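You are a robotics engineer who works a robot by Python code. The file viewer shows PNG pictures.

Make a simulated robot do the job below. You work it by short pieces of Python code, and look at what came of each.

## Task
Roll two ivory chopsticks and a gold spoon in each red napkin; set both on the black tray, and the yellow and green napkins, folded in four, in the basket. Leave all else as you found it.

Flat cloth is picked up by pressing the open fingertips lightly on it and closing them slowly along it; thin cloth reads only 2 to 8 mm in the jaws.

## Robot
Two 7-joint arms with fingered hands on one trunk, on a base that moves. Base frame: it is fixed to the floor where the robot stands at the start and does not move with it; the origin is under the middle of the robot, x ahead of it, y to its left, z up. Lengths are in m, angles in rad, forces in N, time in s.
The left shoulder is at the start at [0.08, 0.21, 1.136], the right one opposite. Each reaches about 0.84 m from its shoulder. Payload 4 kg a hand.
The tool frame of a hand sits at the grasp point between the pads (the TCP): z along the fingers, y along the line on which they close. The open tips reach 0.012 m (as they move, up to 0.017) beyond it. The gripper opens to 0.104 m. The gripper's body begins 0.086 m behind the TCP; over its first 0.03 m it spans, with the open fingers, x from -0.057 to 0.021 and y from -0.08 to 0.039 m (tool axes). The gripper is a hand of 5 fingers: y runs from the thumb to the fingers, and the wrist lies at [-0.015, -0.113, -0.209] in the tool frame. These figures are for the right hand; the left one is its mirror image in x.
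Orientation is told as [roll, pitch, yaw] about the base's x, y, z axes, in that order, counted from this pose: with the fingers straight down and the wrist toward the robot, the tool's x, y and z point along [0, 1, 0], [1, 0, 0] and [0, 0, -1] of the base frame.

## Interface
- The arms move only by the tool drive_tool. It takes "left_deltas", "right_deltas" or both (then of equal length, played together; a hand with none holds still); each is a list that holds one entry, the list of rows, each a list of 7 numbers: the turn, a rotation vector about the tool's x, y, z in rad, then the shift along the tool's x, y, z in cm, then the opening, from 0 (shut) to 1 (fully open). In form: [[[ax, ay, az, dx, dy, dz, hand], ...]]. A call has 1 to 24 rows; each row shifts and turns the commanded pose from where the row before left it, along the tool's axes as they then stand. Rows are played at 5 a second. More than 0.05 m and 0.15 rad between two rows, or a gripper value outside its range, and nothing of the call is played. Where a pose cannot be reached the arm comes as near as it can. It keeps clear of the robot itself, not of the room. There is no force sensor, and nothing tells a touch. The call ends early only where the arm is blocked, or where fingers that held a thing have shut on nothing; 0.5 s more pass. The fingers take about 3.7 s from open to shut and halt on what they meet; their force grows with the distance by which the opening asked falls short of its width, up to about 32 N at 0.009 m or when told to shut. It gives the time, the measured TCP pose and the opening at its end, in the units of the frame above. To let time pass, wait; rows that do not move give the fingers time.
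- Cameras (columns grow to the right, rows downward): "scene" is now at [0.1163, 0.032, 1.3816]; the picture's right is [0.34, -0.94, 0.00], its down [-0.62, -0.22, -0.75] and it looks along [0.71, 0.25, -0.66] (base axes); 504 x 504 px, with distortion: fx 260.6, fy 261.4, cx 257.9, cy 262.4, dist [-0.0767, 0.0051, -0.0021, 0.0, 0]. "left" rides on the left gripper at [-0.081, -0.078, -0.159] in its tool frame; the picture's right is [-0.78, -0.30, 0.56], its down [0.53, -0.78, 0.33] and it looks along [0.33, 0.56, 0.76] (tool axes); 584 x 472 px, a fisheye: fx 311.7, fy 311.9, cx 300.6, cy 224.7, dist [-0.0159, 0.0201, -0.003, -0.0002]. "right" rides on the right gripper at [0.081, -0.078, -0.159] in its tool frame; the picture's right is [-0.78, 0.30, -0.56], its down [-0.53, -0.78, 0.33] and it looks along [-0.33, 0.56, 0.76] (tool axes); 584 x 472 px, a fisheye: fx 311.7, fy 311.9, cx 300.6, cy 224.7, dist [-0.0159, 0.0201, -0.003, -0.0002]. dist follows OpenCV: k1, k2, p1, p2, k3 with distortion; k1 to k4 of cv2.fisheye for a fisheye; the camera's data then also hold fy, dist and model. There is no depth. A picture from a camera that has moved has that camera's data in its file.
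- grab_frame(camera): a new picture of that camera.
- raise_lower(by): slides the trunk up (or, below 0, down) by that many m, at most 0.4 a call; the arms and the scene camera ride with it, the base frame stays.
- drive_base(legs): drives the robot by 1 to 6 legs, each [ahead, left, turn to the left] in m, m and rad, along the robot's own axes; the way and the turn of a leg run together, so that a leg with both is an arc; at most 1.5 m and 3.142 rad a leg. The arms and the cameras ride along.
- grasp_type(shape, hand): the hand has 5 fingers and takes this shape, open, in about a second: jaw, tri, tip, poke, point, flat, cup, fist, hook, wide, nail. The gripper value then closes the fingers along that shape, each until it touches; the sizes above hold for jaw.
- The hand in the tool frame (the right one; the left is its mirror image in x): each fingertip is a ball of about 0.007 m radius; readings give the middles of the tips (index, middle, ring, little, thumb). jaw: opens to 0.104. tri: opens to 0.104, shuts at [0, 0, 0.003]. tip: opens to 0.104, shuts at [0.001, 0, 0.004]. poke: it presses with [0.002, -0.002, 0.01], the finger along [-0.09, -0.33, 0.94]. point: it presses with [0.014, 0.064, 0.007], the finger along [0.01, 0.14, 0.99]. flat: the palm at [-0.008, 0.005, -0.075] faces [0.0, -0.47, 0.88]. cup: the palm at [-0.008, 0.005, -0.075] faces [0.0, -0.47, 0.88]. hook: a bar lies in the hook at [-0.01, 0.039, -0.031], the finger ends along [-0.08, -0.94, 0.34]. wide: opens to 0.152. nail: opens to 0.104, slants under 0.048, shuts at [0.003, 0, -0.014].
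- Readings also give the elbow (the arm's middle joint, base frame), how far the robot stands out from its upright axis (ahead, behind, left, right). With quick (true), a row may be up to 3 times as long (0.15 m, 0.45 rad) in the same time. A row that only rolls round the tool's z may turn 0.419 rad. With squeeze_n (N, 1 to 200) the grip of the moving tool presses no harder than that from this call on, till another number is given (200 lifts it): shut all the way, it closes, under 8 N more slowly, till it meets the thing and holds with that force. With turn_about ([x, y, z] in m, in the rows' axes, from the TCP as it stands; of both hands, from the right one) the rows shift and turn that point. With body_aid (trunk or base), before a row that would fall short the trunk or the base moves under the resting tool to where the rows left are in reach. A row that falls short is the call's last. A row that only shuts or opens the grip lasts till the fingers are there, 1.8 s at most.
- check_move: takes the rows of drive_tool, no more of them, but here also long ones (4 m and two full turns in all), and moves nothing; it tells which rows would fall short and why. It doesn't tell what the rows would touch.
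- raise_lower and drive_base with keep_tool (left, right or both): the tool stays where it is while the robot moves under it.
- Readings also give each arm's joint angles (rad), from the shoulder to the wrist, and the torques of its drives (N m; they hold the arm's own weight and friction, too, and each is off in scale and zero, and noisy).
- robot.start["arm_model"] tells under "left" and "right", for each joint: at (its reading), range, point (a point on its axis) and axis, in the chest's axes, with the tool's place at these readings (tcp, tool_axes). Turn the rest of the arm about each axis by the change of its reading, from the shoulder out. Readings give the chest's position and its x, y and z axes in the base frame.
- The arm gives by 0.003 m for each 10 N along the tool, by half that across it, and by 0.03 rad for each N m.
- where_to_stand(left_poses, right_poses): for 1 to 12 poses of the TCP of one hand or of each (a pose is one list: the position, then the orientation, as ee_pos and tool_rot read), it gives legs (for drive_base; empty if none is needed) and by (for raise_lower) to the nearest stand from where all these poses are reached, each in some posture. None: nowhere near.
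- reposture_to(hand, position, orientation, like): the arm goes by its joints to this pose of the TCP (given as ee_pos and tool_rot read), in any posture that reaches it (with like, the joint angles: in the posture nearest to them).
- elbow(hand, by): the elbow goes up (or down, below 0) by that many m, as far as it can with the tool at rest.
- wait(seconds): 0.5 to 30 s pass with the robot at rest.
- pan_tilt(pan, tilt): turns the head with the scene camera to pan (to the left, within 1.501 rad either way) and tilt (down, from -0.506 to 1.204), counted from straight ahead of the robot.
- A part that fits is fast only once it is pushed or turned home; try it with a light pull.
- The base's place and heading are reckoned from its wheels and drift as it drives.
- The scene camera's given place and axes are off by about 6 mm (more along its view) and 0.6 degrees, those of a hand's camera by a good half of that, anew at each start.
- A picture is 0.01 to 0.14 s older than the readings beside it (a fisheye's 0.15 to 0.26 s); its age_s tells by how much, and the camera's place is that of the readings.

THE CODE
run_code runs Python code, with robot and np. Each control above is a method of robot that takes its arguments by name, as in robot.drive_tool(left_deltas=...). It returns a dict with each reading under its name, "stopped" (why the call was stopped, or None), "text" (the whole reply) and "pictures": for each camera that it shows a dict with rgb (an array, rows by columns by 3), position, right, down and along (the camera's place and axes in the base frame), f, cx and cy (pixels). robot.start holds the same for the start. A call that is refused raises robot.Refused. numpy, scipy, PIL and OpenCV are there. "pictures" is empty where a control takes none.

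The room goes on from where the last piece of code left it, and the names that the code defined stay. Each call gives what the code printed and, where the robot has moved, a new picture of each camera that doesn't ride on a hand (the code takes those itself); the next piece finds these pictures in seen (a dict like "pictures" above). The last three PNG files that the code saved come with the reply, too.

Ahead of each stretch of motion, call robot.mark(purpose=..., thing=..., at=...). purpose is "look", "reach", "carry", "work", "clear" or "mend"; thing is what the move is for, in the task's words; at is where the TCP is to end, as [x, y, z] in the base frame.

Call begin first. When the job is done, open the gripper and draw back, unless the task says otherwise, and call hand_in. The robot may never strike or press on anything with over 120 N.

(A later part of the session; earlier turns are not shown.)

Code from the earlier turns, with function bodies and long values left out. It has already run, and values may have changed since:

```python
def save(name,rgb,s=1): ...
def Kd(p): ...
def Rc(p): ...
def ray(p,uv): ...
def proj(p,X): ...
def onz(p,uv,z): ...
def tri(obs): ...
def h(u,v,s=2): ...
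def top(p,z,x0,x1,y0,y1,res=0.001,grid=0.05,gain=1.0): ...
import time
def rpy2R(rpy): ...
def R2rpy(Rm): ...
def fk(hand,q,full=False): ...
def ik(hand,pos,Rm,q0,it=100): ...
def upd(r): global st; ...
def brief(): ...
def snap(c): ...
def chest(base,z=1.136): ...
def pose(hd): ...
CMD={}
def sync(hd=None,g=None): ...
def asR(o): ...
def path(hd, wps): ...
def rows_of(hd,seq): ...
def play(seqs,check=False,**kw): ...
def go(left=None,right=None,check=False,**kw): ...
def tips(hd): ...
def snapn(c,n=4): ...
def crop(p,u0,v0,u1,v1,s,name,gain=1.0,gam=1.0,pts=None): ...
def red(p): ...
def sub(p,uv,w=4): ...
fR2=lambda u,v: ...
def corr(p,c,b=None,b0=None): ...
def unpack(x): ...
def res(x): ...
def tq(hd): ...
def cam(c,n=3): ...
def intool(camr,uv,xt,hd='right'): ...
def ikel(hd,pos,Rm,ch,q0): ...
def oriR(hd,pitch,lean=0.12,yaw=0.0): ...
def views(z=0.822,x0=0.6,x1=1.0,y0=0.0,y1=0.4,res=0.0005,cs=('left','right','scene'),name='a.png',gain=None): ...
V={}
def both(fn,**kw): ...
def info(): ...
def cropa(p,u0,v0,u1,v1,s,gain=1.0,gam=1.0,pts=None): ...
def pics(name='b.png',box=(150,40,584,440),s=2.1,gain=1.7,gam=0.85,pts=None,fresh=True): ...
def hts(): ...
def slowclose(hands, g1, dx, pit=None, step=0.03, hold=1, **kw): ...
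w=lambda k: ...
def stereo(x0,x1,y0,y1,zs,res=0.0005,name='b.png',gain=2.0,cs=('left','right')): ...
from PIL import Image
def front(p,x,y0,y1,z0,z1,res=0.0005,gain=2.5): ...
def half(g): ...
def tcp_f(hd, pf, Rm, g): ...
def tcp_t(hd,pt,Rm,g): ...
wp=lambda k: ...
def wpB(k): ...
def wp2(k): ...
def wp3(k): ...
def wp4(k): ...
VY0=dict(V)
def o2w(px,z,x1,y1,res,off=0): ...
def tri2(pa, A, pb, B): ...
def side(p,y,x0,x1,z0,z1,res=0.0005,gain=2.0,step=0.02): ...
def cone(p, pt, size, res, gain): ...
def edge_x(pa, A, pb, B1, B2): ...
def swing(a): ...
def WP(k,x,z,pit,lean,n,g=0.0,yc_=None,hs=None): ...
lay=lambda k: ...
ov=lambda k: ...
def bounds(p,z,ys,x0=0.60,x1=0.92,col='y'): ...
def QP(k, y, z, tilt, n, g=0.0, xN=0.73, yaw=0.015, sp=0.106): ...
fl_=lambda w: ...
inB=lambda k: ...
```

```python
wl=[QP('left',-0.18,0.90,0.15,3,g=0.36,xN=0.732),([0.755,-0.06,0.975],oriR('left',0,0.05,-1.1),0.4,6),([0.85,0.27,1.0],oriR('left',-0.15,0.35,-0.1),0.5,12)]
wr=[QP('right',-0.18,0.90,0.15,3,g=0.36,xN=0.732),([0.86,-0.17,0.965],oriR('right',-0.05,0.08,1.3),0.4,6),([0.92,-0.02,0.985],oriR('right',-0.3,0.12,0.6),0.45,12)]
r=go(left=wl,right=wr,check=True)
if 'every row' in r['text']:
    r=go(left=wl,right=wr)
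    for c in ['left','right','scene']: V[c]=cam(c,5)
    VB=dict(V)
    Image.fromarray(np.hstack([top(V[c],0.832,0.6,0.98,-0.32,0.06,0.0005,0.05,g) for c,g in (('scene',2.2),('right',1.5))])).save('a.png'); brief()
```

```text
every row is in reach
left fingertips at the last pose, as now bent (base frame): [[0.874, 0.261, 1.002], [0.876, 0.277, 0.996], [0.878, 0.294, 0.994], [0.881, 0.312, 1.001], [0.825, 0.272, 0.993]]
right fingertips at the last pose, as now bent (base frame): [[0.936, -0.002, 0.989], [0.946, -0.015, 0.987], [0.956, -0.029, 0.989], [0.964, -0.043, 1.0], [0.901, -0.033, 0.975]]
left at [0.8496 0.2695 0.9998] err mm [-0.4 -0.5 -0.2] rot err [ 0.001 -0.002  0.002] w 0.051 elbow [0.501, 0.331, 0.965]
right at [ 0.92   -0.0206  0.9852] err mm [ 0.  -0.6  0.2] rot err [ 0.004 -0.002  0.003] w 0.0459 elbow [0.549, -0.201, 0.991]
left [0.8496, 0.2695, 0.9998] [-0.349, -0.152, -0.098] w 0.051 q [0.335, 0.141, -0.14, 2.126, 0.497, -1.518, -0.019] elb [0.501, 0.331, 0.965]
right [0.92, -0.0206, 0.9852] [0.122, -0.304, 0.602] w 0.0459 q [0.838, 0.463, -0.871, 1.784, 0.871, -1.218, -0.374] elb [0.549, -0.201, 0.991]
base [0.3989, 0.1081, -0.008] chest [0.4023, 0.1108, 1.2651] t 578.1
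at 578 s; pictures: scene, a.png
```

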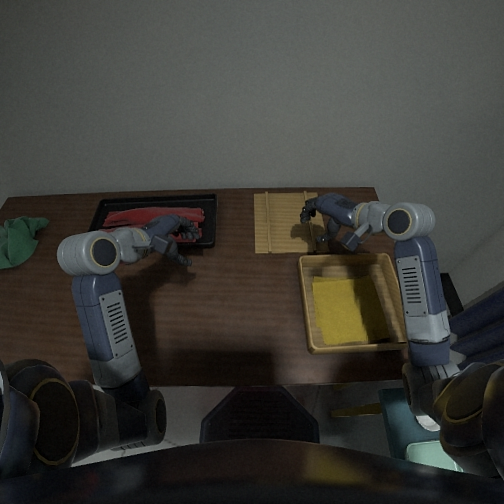

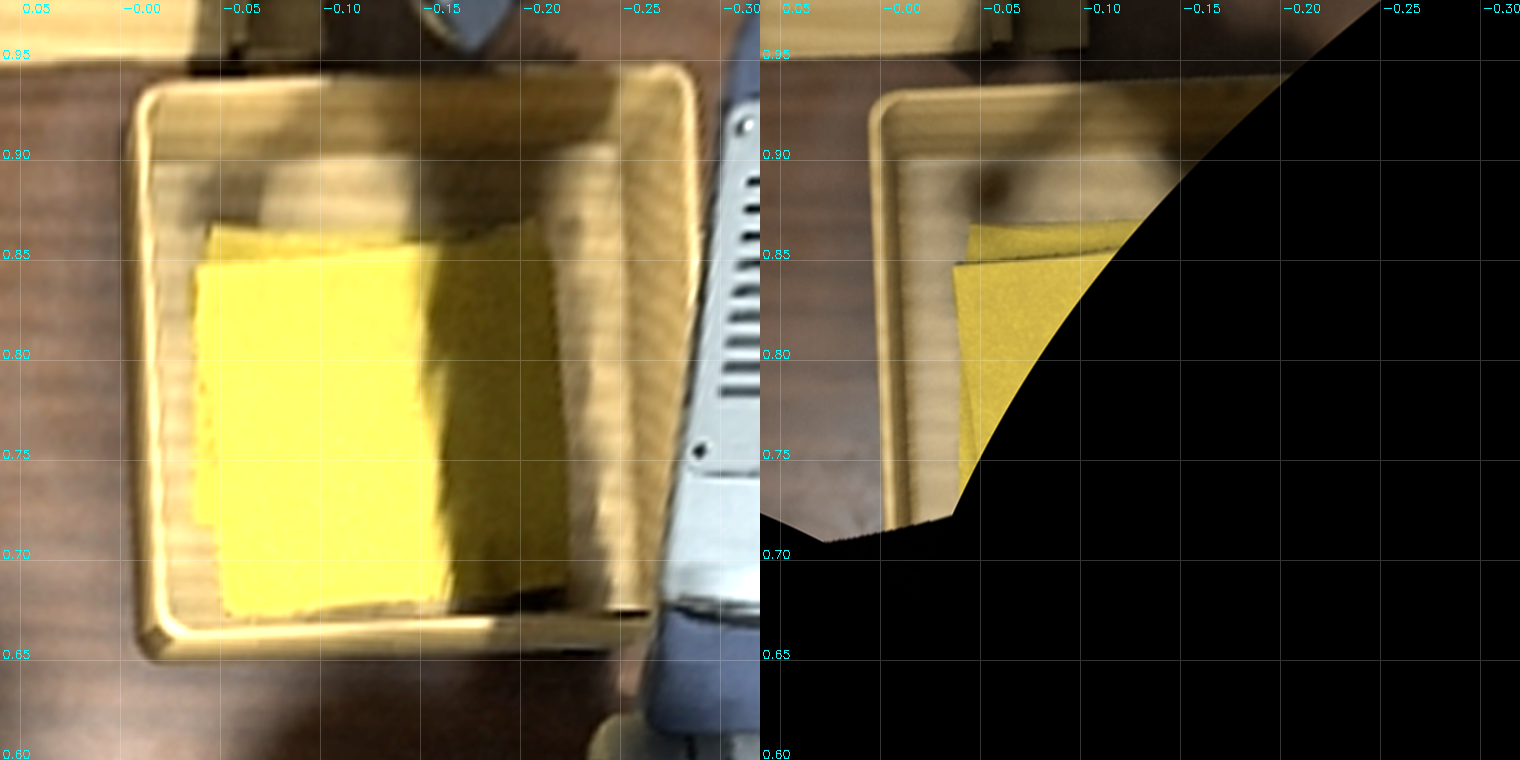

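```python
robot.mark(purpose='reach',thing='green napkin',at=[1.03,0.905,0.885])
r=upd(robot.drive_base(legs=[[-0.025,0.71,0.008]])); sync(); brief()
for c in ['left','right','scene']: V[c]=cam(c,6)
VG=dict(V)
Image.fromarray(np.hstack([top(V[c],0.85,0.85,1.14,0.83,1.10,0.00045,0.05,g) for c,g in (('left',2.0),('scene',2.8),('right',2.0))])).save('a.png')
pics('b.png',box=(100,0,584,470),s=1.7,gain=1.8,gam=0.85,fresh=False)
```

```text
left [0.8227, 0.984, 0.9997] [-0.349, -0.152, -0.091] w 0.051 q [0.335, 0.141, -0.14, 2.126, 0.497, -1.518, -0.019] elb [0.473, 1.042, 0.965]
right [0.8949, 0.6939, 0.9852] [0.117, -0.3, 0.609] w 0.0459 q [0.838, 0.464, -0.873, 1.785, 0.867, -1.222, -0.372] elb [0.526, 0.511, 0.991]
base [0.375, 0.8203, -0.003] chest [0.3764, 0.8222, 1.2651] t 582.4
at 582 s; pictures: scene, a.png, b.png
```

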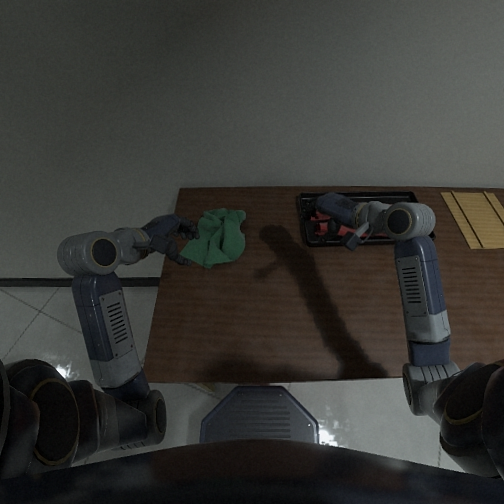

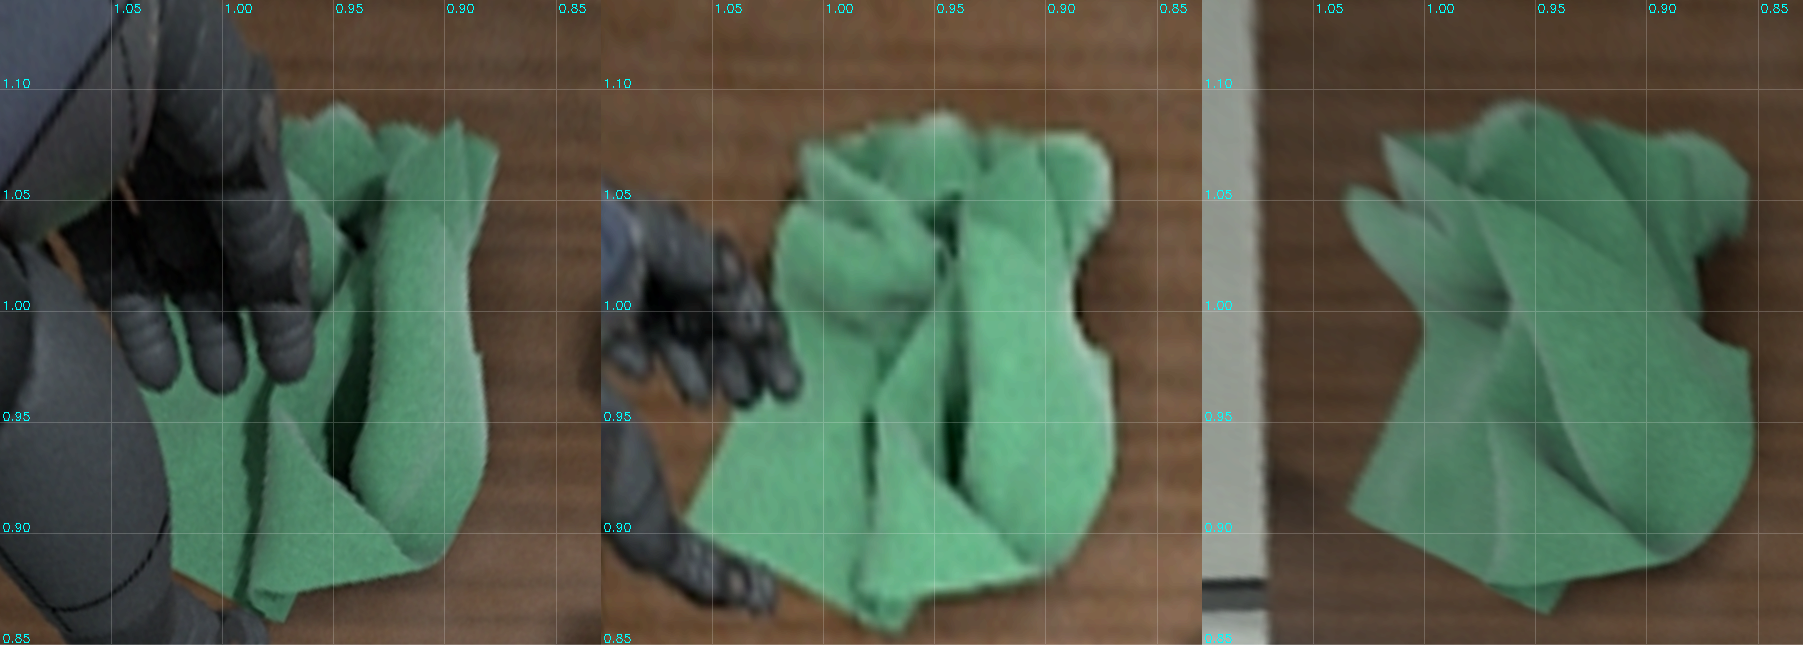

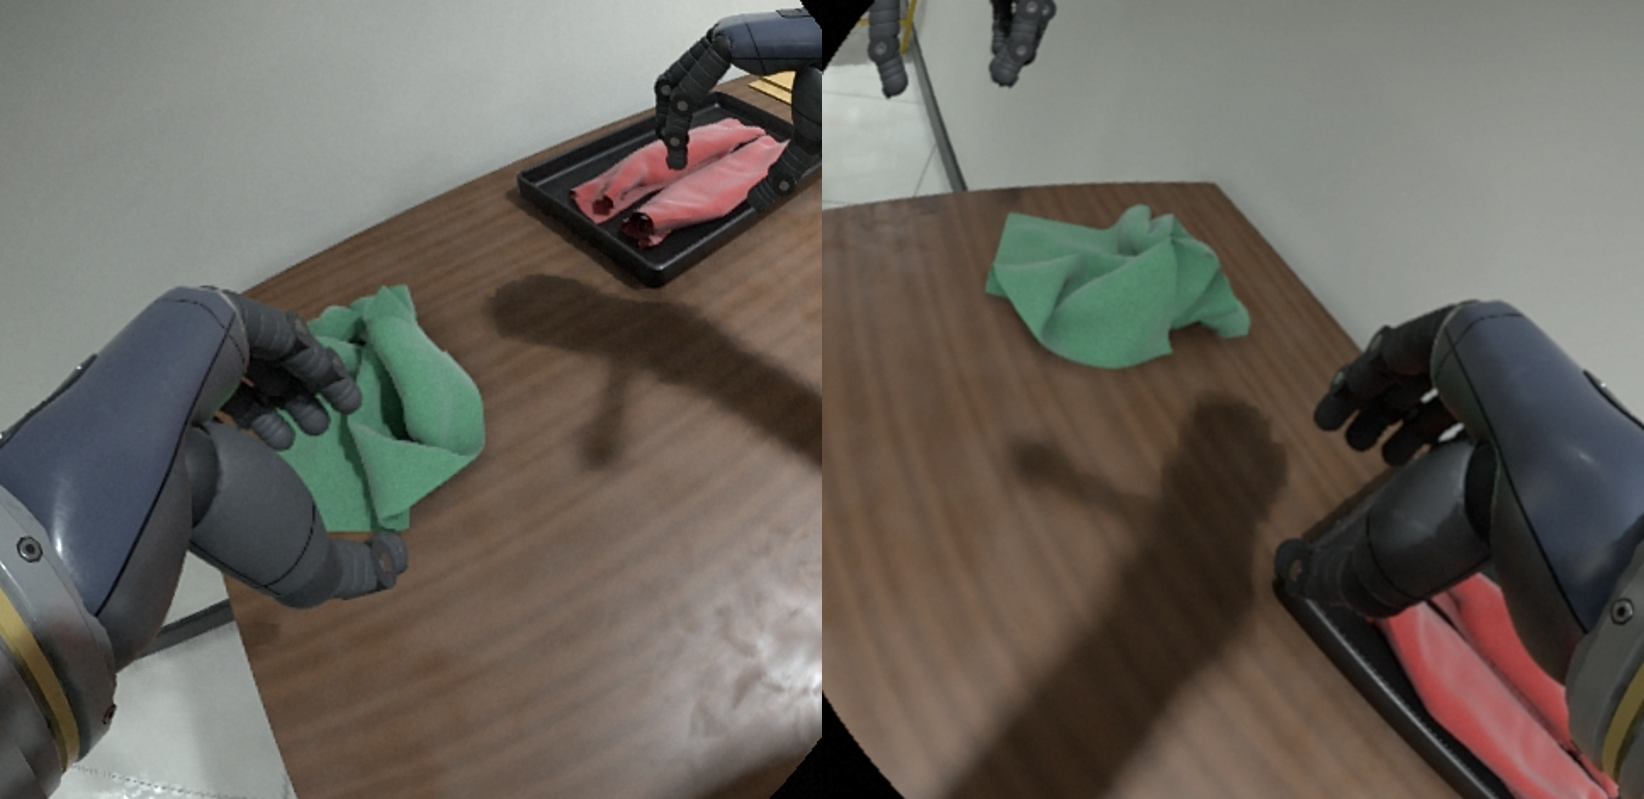

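```python
ptg=np.array([0.98,0.92,0.84])
cs=[cone(p_,ptg,0.14,0.00035,g)  for p_,g in ((V['right'],2.4),(VY0['right'],2.4))]
Image.fromarray(np.hstack([c[0] for c in cs])).save('a.png')
Gp={'G1':((690-601,523),(1348-1202,510)),'G3':((1110-601,350),(1748-1202,350)),'a':((897-601,632),(1548-1202,613)),'c':((1040-601,575),(1665-1202,562))}
for k,(a,b) in Gp.items(): print(k,tri2(V['scene'],o2w(a,0.85,1.14,1.10,0.00045),V['right'],o2w(b,0.85,1.14,1.10,0.00045)))
```

```text
G1 (array([0.9253, 1.0709, 0.8214]), np.float64(2.5))
G3 (array([1.0056, 0.873 , 0.8215]), np.float64(0.8))
a (array([0.8753, 0.9741, 0.819 ]), np.float64(2.3))
c (array([0.8941, 0.905 , 0.8322]), np.float64(2.8))
at 582 s; pictures: a.png
```

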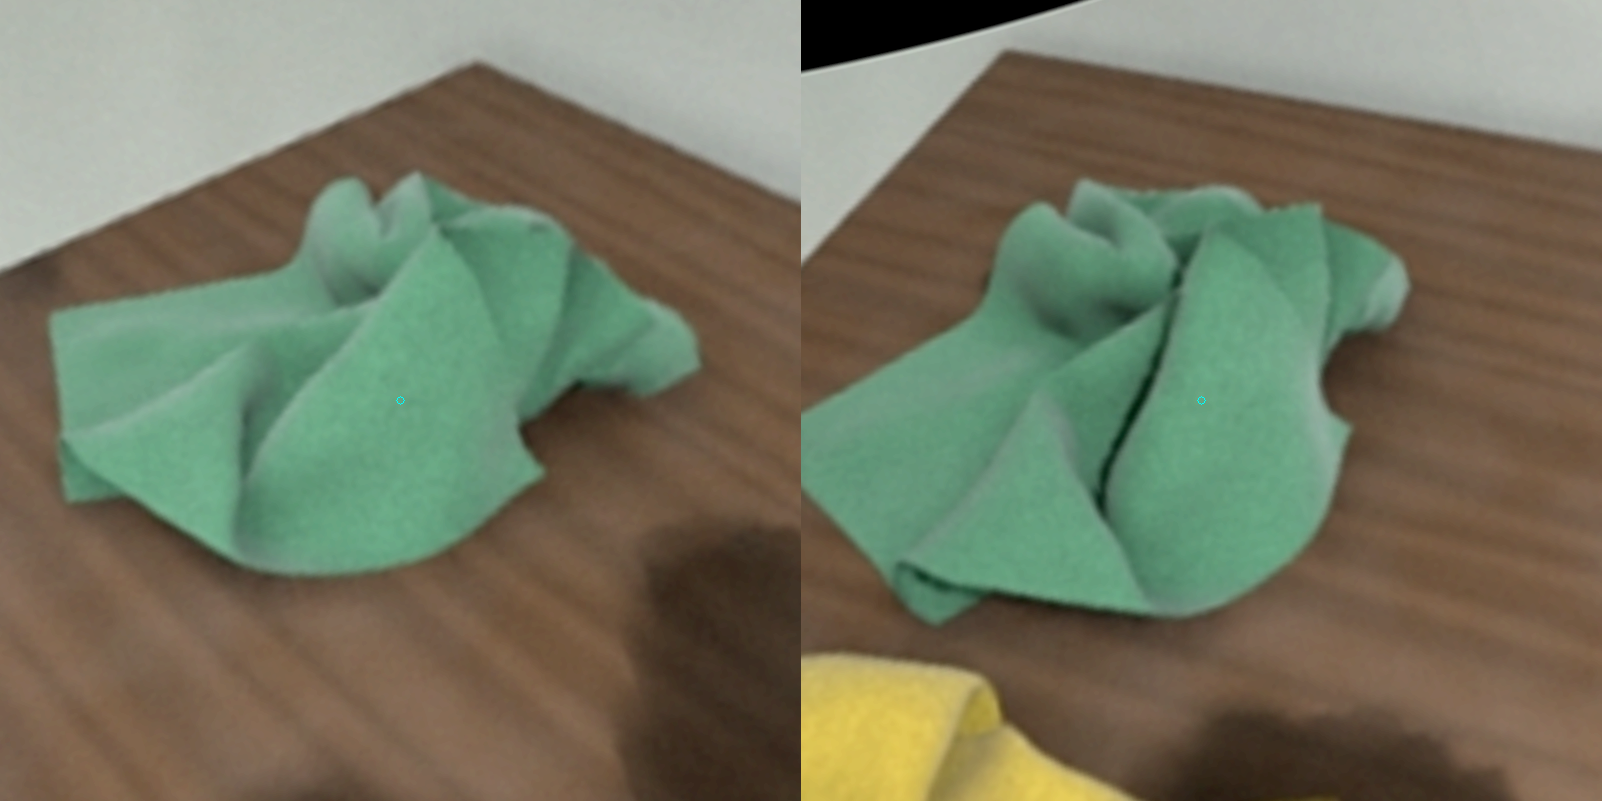

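```python
G1=np.array([0.9265,1.072]); bis=np.array([0.312,-0.95])
gL=0.41; RL=oriR('left',-0.01,0.04,0.317); pL=np.r_[G1+bis*0.039,0.8283]
gR=0.4; RR=oriR('right',0.2,0.08,1.45); fR=np.array([0.972,0.883,0.8255]); pR=tcp_f('right',fR,RR,gR)
wl=[(pL+[0,0,0.05],RL,gL,10)]
wr=[(pR+[0,-0.005,0.07],RR,gR,10)]
r=go(left=wl+[(pL,RL,gL,4)],right=wr+[(pR,RR,gR,4)],check=True)
if 'every row' in r['text']:
    r=go(left=wl,right=wr)
    for c in ['left','right','scene']: V[c]=cam(c,5)
    Image.fromarray(np.hstack([top(V[c],0.82,0.85,1.10,0.82,1.12,0.0005,0.02,g) for c,g in (('left',2.2),('scene',2.8),('right',2.2))])).save('a.png')
    pics('b.png',box=(100,60,584,470),s=1.7,gain=2.0,gam=0.85,fresh=False)
```

```text
every row is in reach
left fingertips at the last pose, as now bent (base frame): [[0.972, 1.039, 0.825], [0.967, 1.056, 0.824], [0.962, 1.071, 0.828], [0.959, 1.086, 0.839], [0.908, 1.025, 0.825]]
right fingertips at the last pose, as now bent (base frame): [[0.964, 0.886, 0.826], [0.981, 0.884, 0.825], [0.998, 0.884, 0.827], [1.013, 0.886, 0.837], [0.963, 0.826, 0.838]]
left at [0.9385 1.035  0.8787] err mm [-0.2  0.   0.4] rot err [ 0.003  0.002 -0.001] w 0.0426 elbow [0.54, 1.05, 0.978]
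right at [0.9666 0.8527 0.9057] err mm [-0.1  0.7  0.6] rot err [-0.001  0.002  0.002] w 0.042 elbow [0.728, 0.627, 1.14]
at 585 s; pictures: scene, a.png, b.png
```

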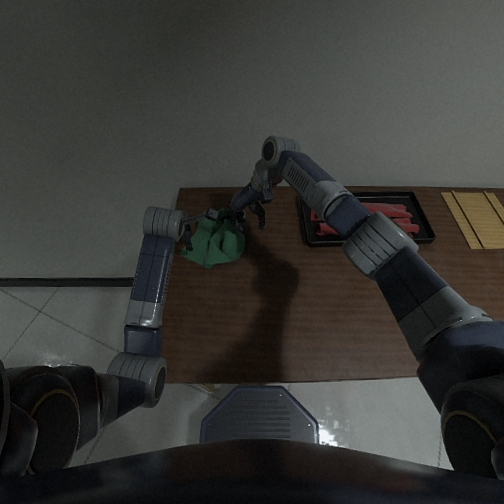

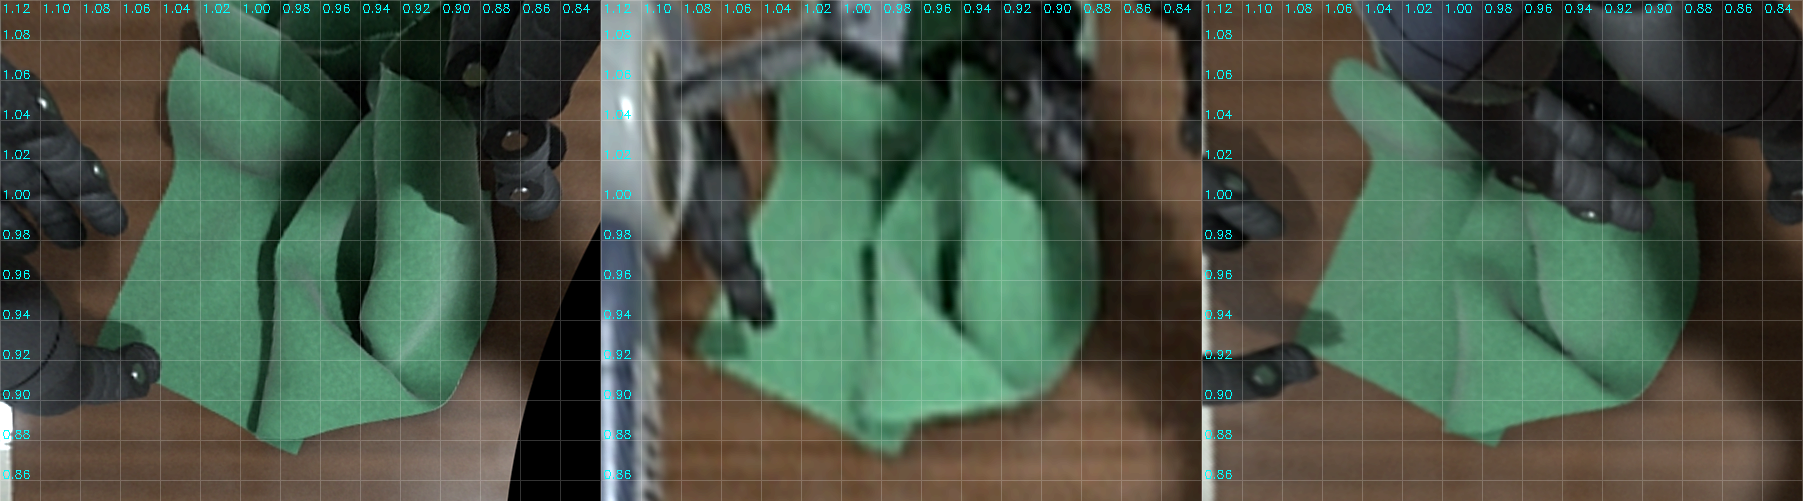

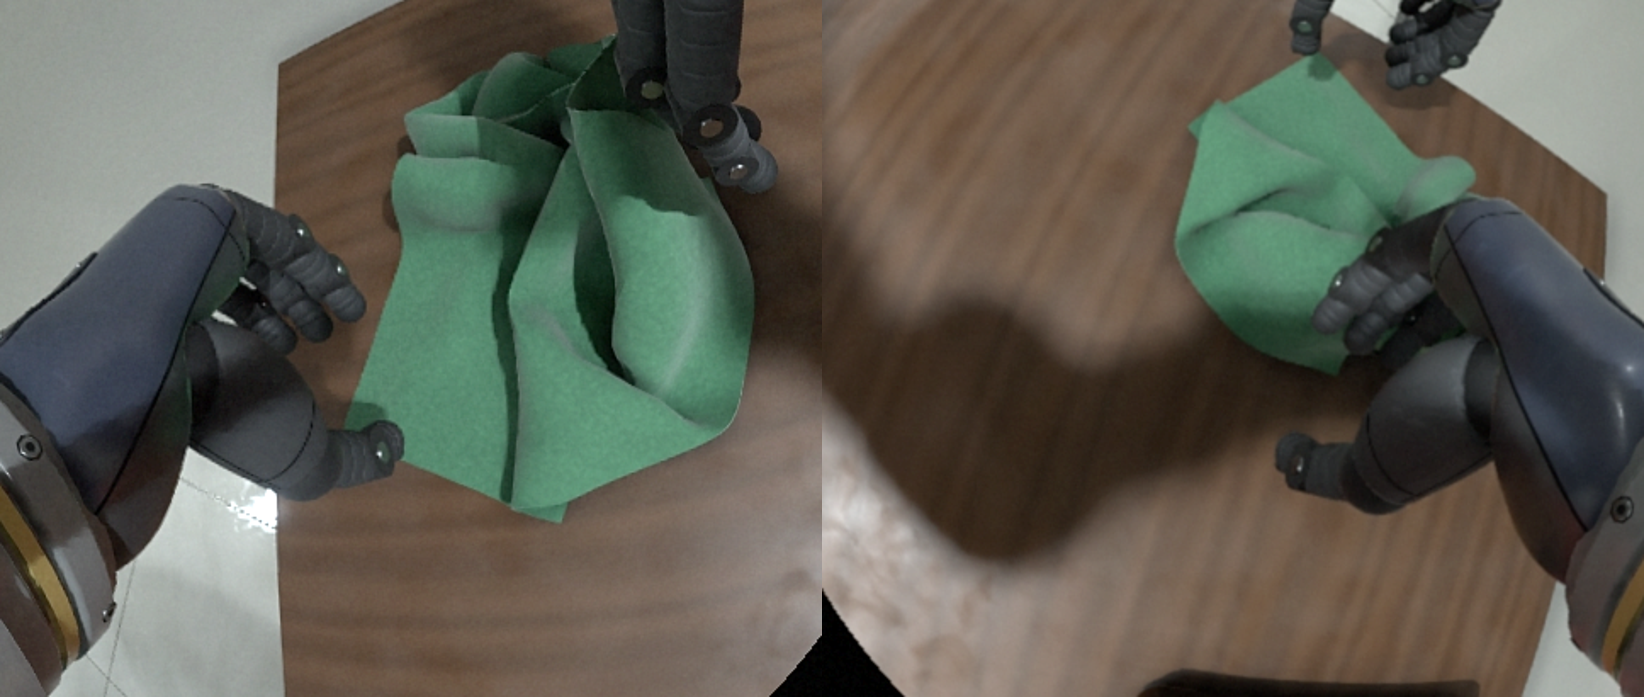

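```python
fR=np.array([0.974,0.883,0.8258]); pR=tcp_f('right',fR,RR,gR)
r=go(left=[(pL+[0,0,0.009],RL,gL,4),(pL,RL,gL,3)],right=[(pR+[0,0.002,0.014],RR,gR,4),(pR,RR,gR,3)]); hts()
r=slowclose(['left'],0.13,[0,0,0],step=0.035,squeeze_n=8); info()
for c in ['left','right','scene']: V[c]=cam(c,3)
pics('b.png',box=(100,60,584,470),s=1.7,gain=2.2,gam=0.85,fresh=False)
```

```text
left at [0.9391 1.0357 0.8327] err mm [0.4 0.8 4.4] rot err [ 0.003 -0.001 -0.001] w 0.0429 elbow [0.528, 1.049, 0.975]
right at [0.9696 0.8588 0.8374] err mm [0.9 1.8 2. ] rot err [ 0.005 -0.002  0.   ] w 0.0423 elbow [0.723, 0.672, 1.143]
left pitch -0.012 tip z [0.8294 0.8282 0.8323 0.829 ] x [0.9673 0.9624 0.9589 0.9116]
right pitch 0.195 tip z [0.8289 0.8282 0.8293 0.8403] x [0.9666 0.9836 1.0013 0.9657]
tilt [0.0017, 0.0001, 1.0]
left at [0.9392 1.0356 0.831 ] err mm [0.5 0.7 2.7] rot err [ 0.005 -0.005 -0.001] w 0.0174 elbow [0.527, 1.048, 0.974]
left tq [-0.31  7.65  0.64  3.82  0.16  0.15  0.12] tips [[10.5, 1.6], [13.7, 2.0], [11.1, 0.0], [-7.7, 0.1]]
right tq [ 0.13 13.43 -0.8   2.98  0.18  0.41  0.21] tips [[27.4, 3.7], [28.4, 3.5], [28.2, 0.4], [-29.1, 2.8]]
tilt [0.002, 0.0003, 1.0] t 589.1
at 589 s; pictures: scene, b.png
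```

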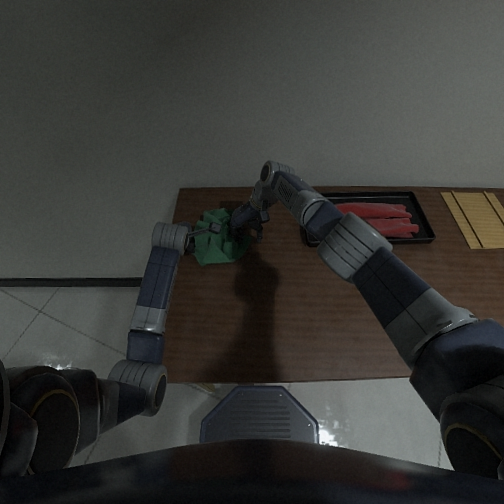

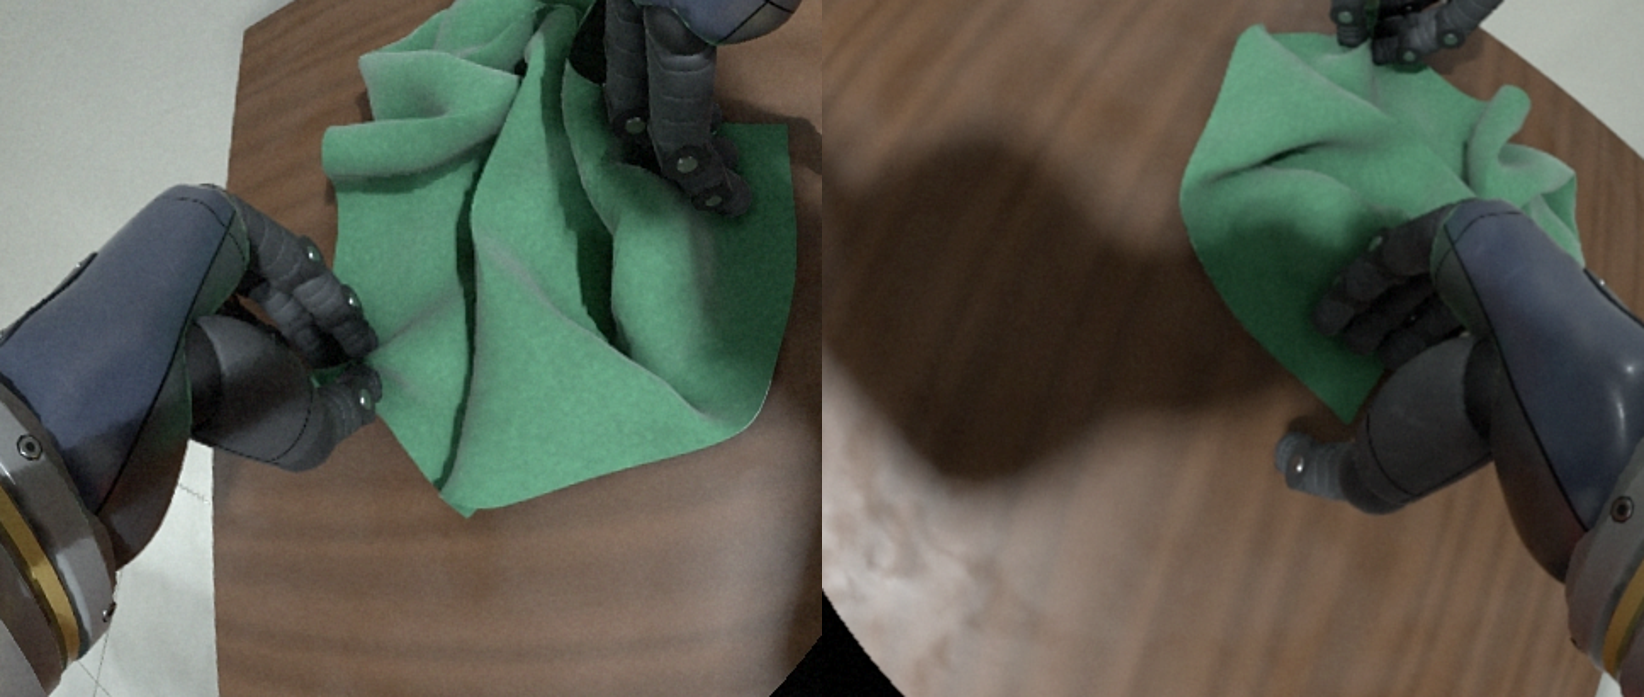

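```python
V['left']=cam('left',8); V['right']=cam('right',8)
cs=[cone(V['left'],[0.939,1.036,0.83],0.05,0.00015,3.5),cone(V['right'],[0.939,1.036,0.83],0.05,0.00015,3.0)]
Image.fromarray(np.hstack([c[0] for c in cs])).save('a.png')
Image.fromarray(np.hstack([top(V[c],0.82,0.85,1.10,0.80,1.10,0.0005,0.02,g) for c,g in (('left',2.6),('right',3))])).save('b.png')
```

```text
at 589 s; pictures: a.png, b.png
```

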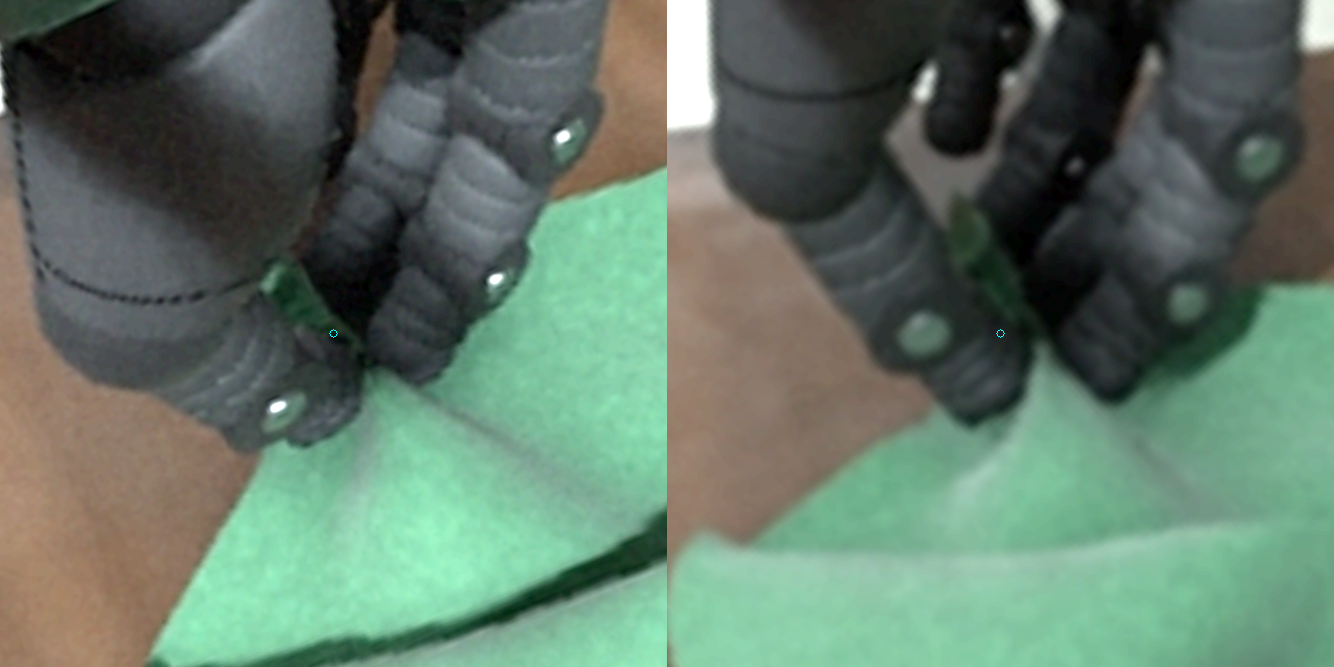

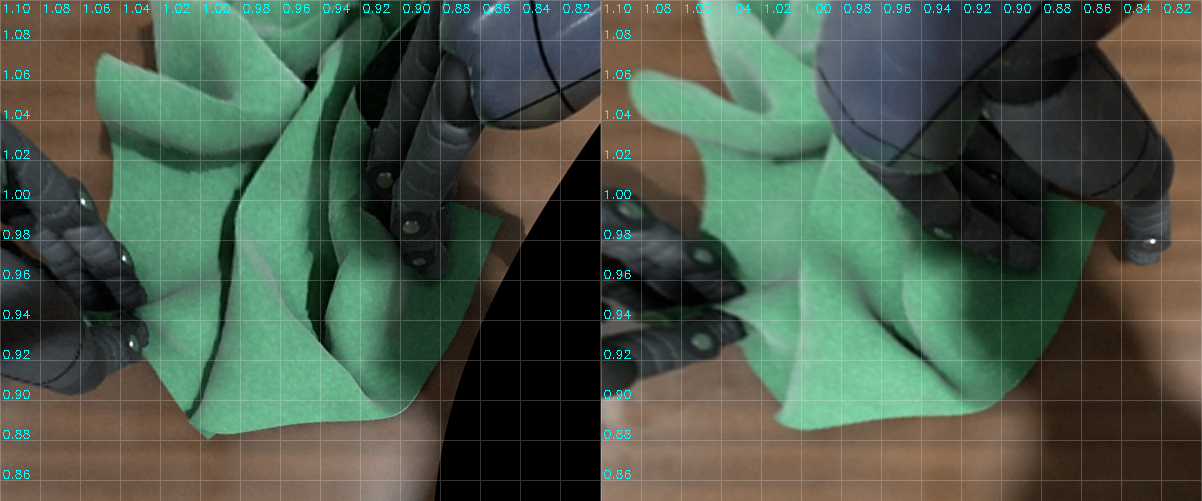

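```python
r=go(left=[(None,None,0.0,1)],squeeze_n=8); info()
robot.mark(purpose='work',thing='green napkin: draw its next corner out of the heap',at=[0.92,0.77,0.836])
seq=[]
n=11
for i in range(1,n+1):
    a=(1-np.cos(np.pi*i/n))/2; Rm=oriR('right',0.2,0.08-0.04*a,1.45-0.47*a)
    seq.append((tcp_f('right',fR+a*np.array([-0.035,-0.098,0.0]),Rm,gR),Rm,gR))
r=play({'right':seq}); hts(); info()
for c in ['left','right','scene']: V[c]=cam(c,5)
Image.fromarray(np.hstack([top(V[c],0.82,0.83,1.12,0.70,1.10,0.0007,0.02,g) for c,g in (('left',2.4),('scene',2.8),('right',2.6))])).save('a.png')
pics('b.png',box=(100,0,584,470),s=1.7,gain=2.2,gam=0.85,fresh=False)
```

```text
left at [0.9393 1.0356 0.8311] err mm [0.6 0.7 2.8] rot err [ 0.005 -0.005 -0.001] w 0.0123 elbow [0.527, 1.048, 0.974]
left tq [-0.22  7.58  0.66  3.91  0.18  0.05  0.07] tips [[9.5, 2.7], [10.7, 2.4], [7.6, 0.3], [-6.1, 0.4]]
right tq [-0.12 12.84 -0.78  2.89  0.18  0.34  0.21] tips [[27.4, 3.7], [28.4, 3.5], [28.2, 0.4], [-29.1, 2.8]]
tilt [0.002, 0.0003, 1.0] t 589.9
right at [0.9231 0.7651 0.8376] err mm [0.8 0.7 2.3] rot err [ 0.005 -0.003  0.003] w 0.0417 elbow [0.649, 0.528, 1.052]
left pitch -0.014 tip z [0.8288 0.8284 0.8309 0.8312] x [0.9503 0.946  0.9377 0.9343]
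right pitch 0.194 tip z [0.8289 0.8282 0.8306 0.8405] x [0.9326 0.9458 0.9622 0.9067]
tilt [0.0019, 0.0002, 1.0]
left tq [-0.28  7.88  0.54  3.78  0.14  0.1   0.1 ] tips [[9.5, 2.7], [10.7, 2.4], [7.5, -0.7], [-5.3, -0.2]]
right tq [ 0.96  8.7   0.72  2.94 -0.21  0.08  0.25] tips [[27.4, 3.7], [26.4, 4.0], [28.2, 0.4], [-29.1, 2.8]]
tilt [0.0019, 0.0002, 1.0] t 592.6
at 593 s; pictures: scene, a.png, b.png
```

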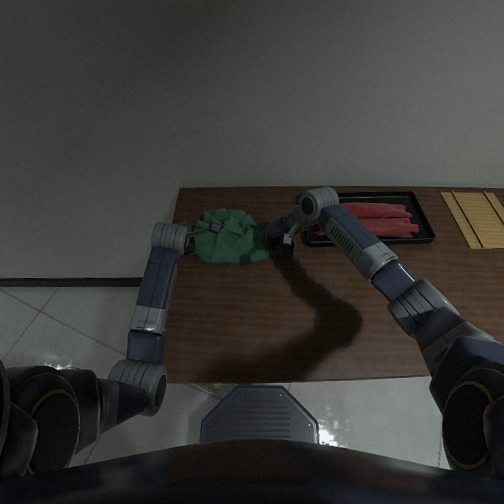

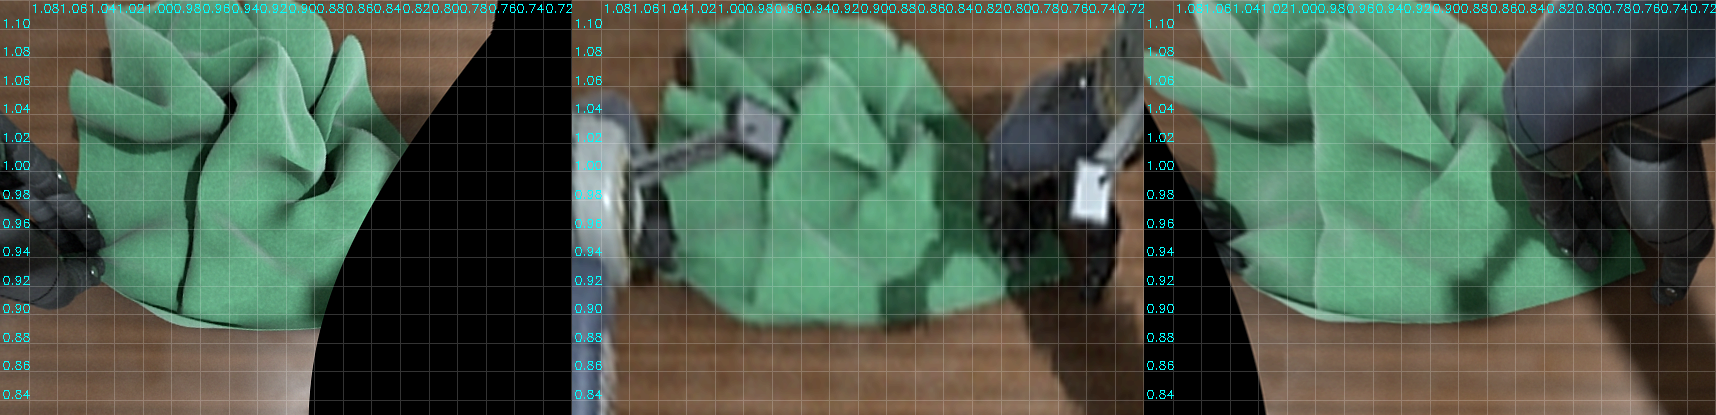

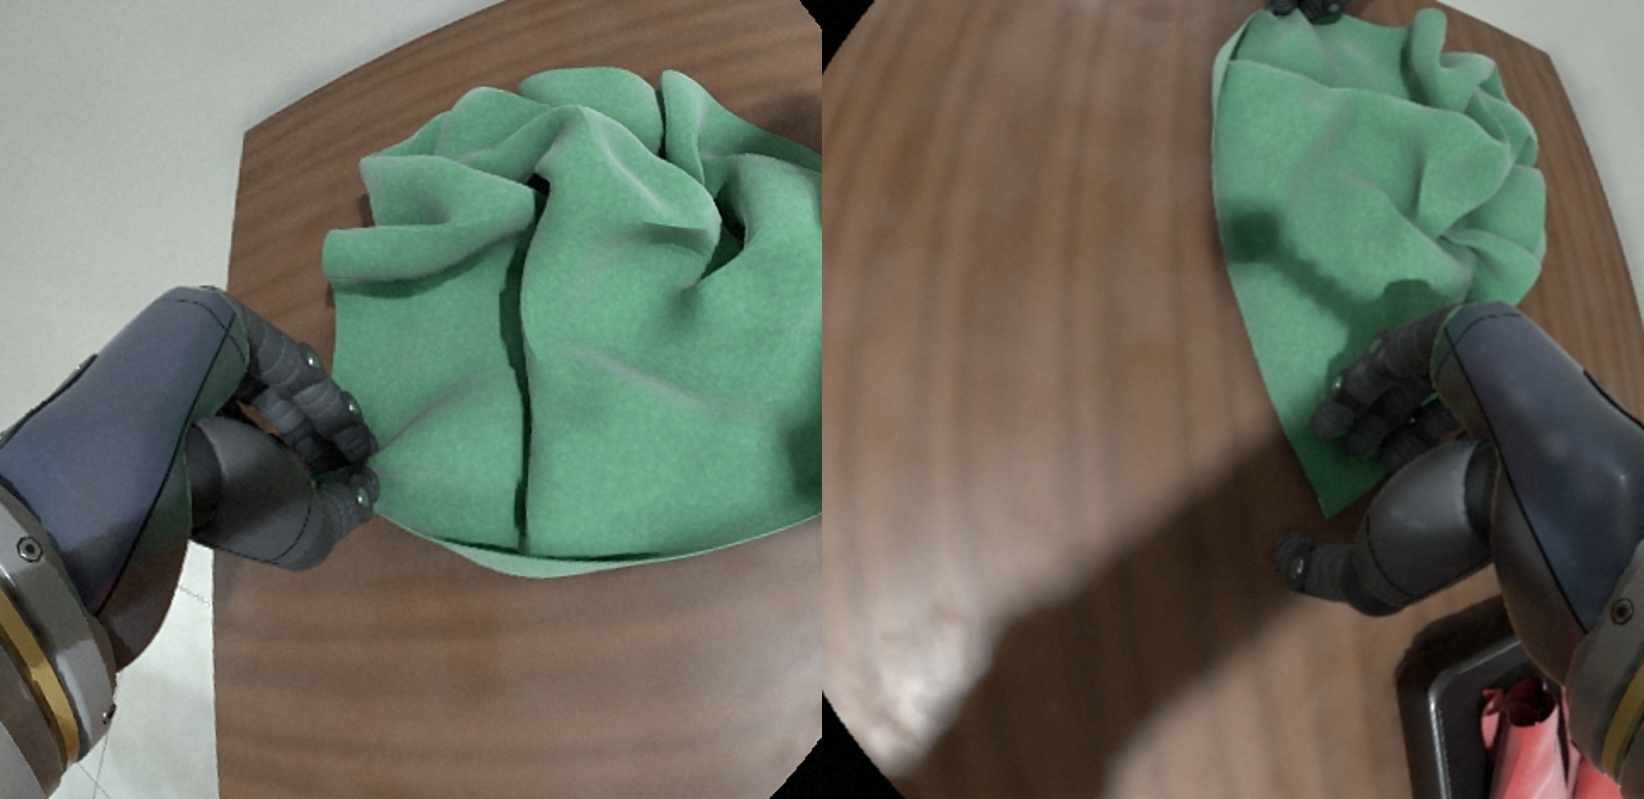

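```python
G3=np.array([0.931,0.749]); b3=np.array([0.31,0.95]); gR=0.44
RR=oriR('right',-0.01,0.04,-0.31); pR=np.r_[G3+b3*0.042,0.8283]
robot.mark(purpose='reach',thing='green napkin: its next corner',at=list(map(float,pR)))
c0=CMD['right'][0]
wr=[(c0+[0.002,0.002,0.022],oriR('right',0.16,0.04,0.9),0.4,3),(pR+[0,-0.005,0.04],RR,gR,11)]
r=go(right=wr)
for c in ['left','right','scene']: V[c]=cam(c,5)
Image.fromarray(np.hstack([top(V[c],0.819,0.86,1.06,0.70,0.90,0.0003,0.02,g) for c,g in (('scene',2.8),('right',2.6))])).save('a.png'); info()
```

```text
Traceback (most recent call last):
  File "code185", line 6, in <module>
    r=go(right=wr)
  File "code8", line 51, in go
    return play(seqs,check,**kw)
  File "code8", line 37, in play
    if not check: assert np.linalg.norm(a[:,:3],axis=1).max()<0.15 and np.linalg.norm(a[:,3:6],axis=1).max()<5.0,(k,np.linalg.norm(a[:,:3],axis=1).max(),np.linalg.norm(a[:,3:6],axis=1).max())
                         ^^^^^^^^^^^^^^^^^^^^^^^^^^^^^^^^^^^^^^^^^^^^^^^^^^^^^^^^^^^^^^^^^^^^^^^^^^^^^^^^^^^^^^^
AssertionError: ('right', np.float64(0.15611313177033256), np.float64(1.0194436739275239))
at 593 s; pictures: none, as the robot has not moved
```

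```python
wr=[(c0+[0.002,0.002,0.022],oriR('right',0.16,0.04,0.85),0.4,3),(pR+[0,-0.005,0.04],RR,gR,12)]
r=go(right=wr)
for c in ['left','right','scene']: V[c]=cam(c,5)
Image.fromarray(np.hstack([top(V[c],0.819,0.86,1.06,0.70,0.90,0.0003,0.02,g) for c,g in (('scene',2.8),('right',2.6))])).save('a.png'); info()
```

```text
right at [0.9439 0.7839 0.8691] err mm [-0.1  0.   0.8] rot err [-0.001 -0.002  0.003] w 0.045 elbow [0.626, 0.577, 1.021]
left tq [-0.23  7.66  0.67  3.63  0.12  0.13  0.09] tips [[9.5, 2.7], [9.6, 1.5], [7.5, -0.7], [-5.3, -0.2]]
right tq [-0.2  10.19  0.9   4.47 -0.77  0.59  0.19] tips [[29.5, 4.3], [30.2, 4.0], [29.7, -0.3], [-30.2, 3.1]]
tilt [0.0021, 0.0001, 1.0] t 596.2
at 596 s; pictures: scene, a.png
```

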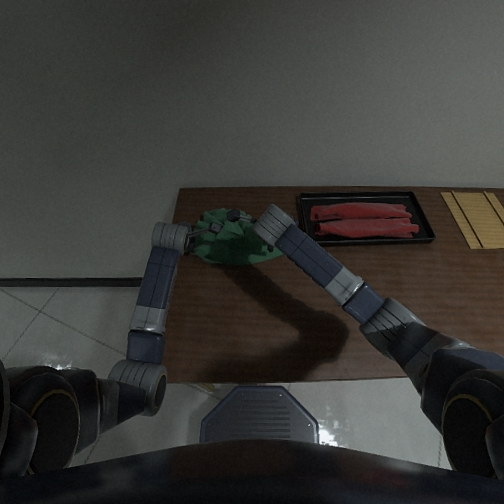

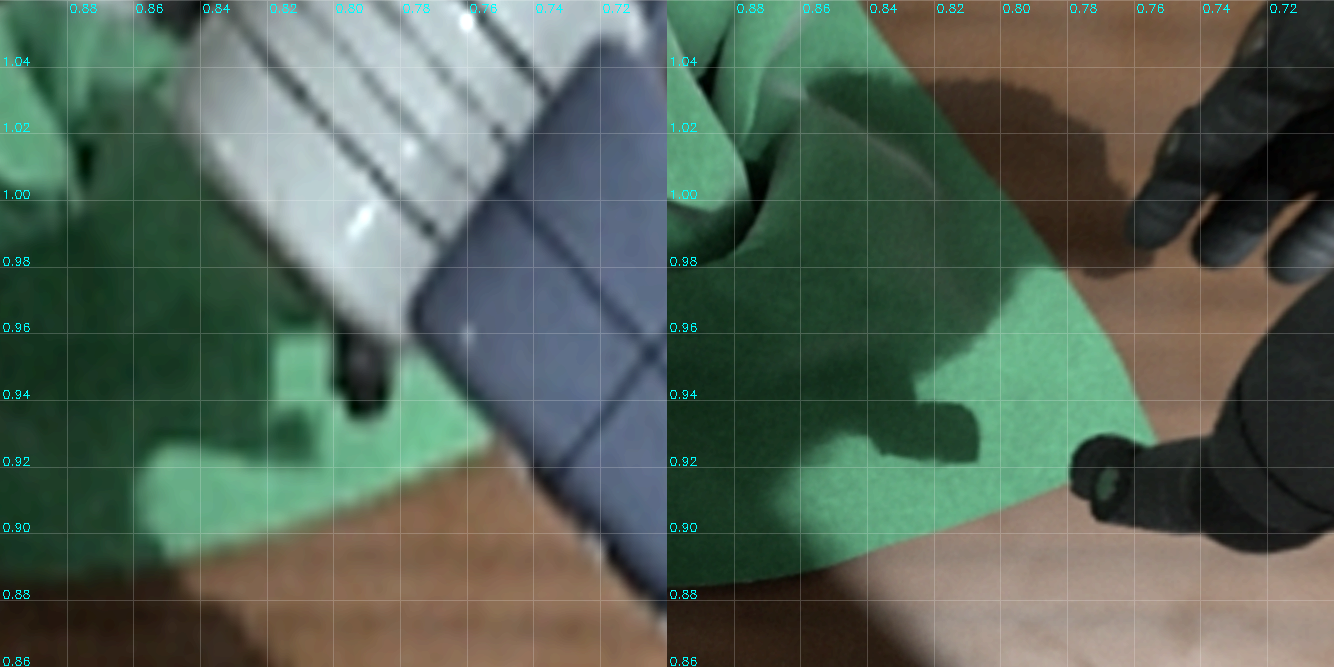

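```python
RR=oriR('right',-0.01,0.04,-0.37); pR=np.array([0.9425,0.794,0.8283])
r=go(right=[(pR+[0,0,0.009],RR,gR,3),(pR,RR,gR,3)])
r=slowclose(['right'],0.13,[0,0,0],step=0.035,squeeze_n=8); info()
V['left']=cam('left',6); V['right']=cam('right',6)
cs=[cone(V['left'],[0.939,1.036,0.83],0.05,0.00015,3.5),cone(V['right'],pR,0.05,0.00015,3.0)]
Image.fromarray(np.hstack([c[0] for c in cs])).save('a.png')
```

```text
right at [0.9428 0.7942 0.8323] err mm [0.3 0.2 4. ] rot err [-0.003  0.001  0.005] w 0.0456 elbow [0.628, 0.588, 1.02]
right at [0.9432 0.7938 0.8307] err mm [ 0.7 -0.2  2.4] rot err [-0.004 -0.003  0.005] w 0.0159 elbow [0.627, 0.588, 1.02]
left tq [-0.05  7.86  0.61  3.69  0.06  0.19  0.08] tips [[9.5, 2.7], [9.6, 1.5], [7.5, -0.7], [-5.3, -0.2]]
right tq [-0.06  8.06  0.33  3.91 -0.23  0.15  0.2 ] tips [[9.7, 2.8], [15.3, 2.5], [11.1, 0.2], [-6.6, 0.3]]
tilt [0.0018, 0.0002, 1.0] t 600.5
at 601 s; pictures: scene, a.png
```

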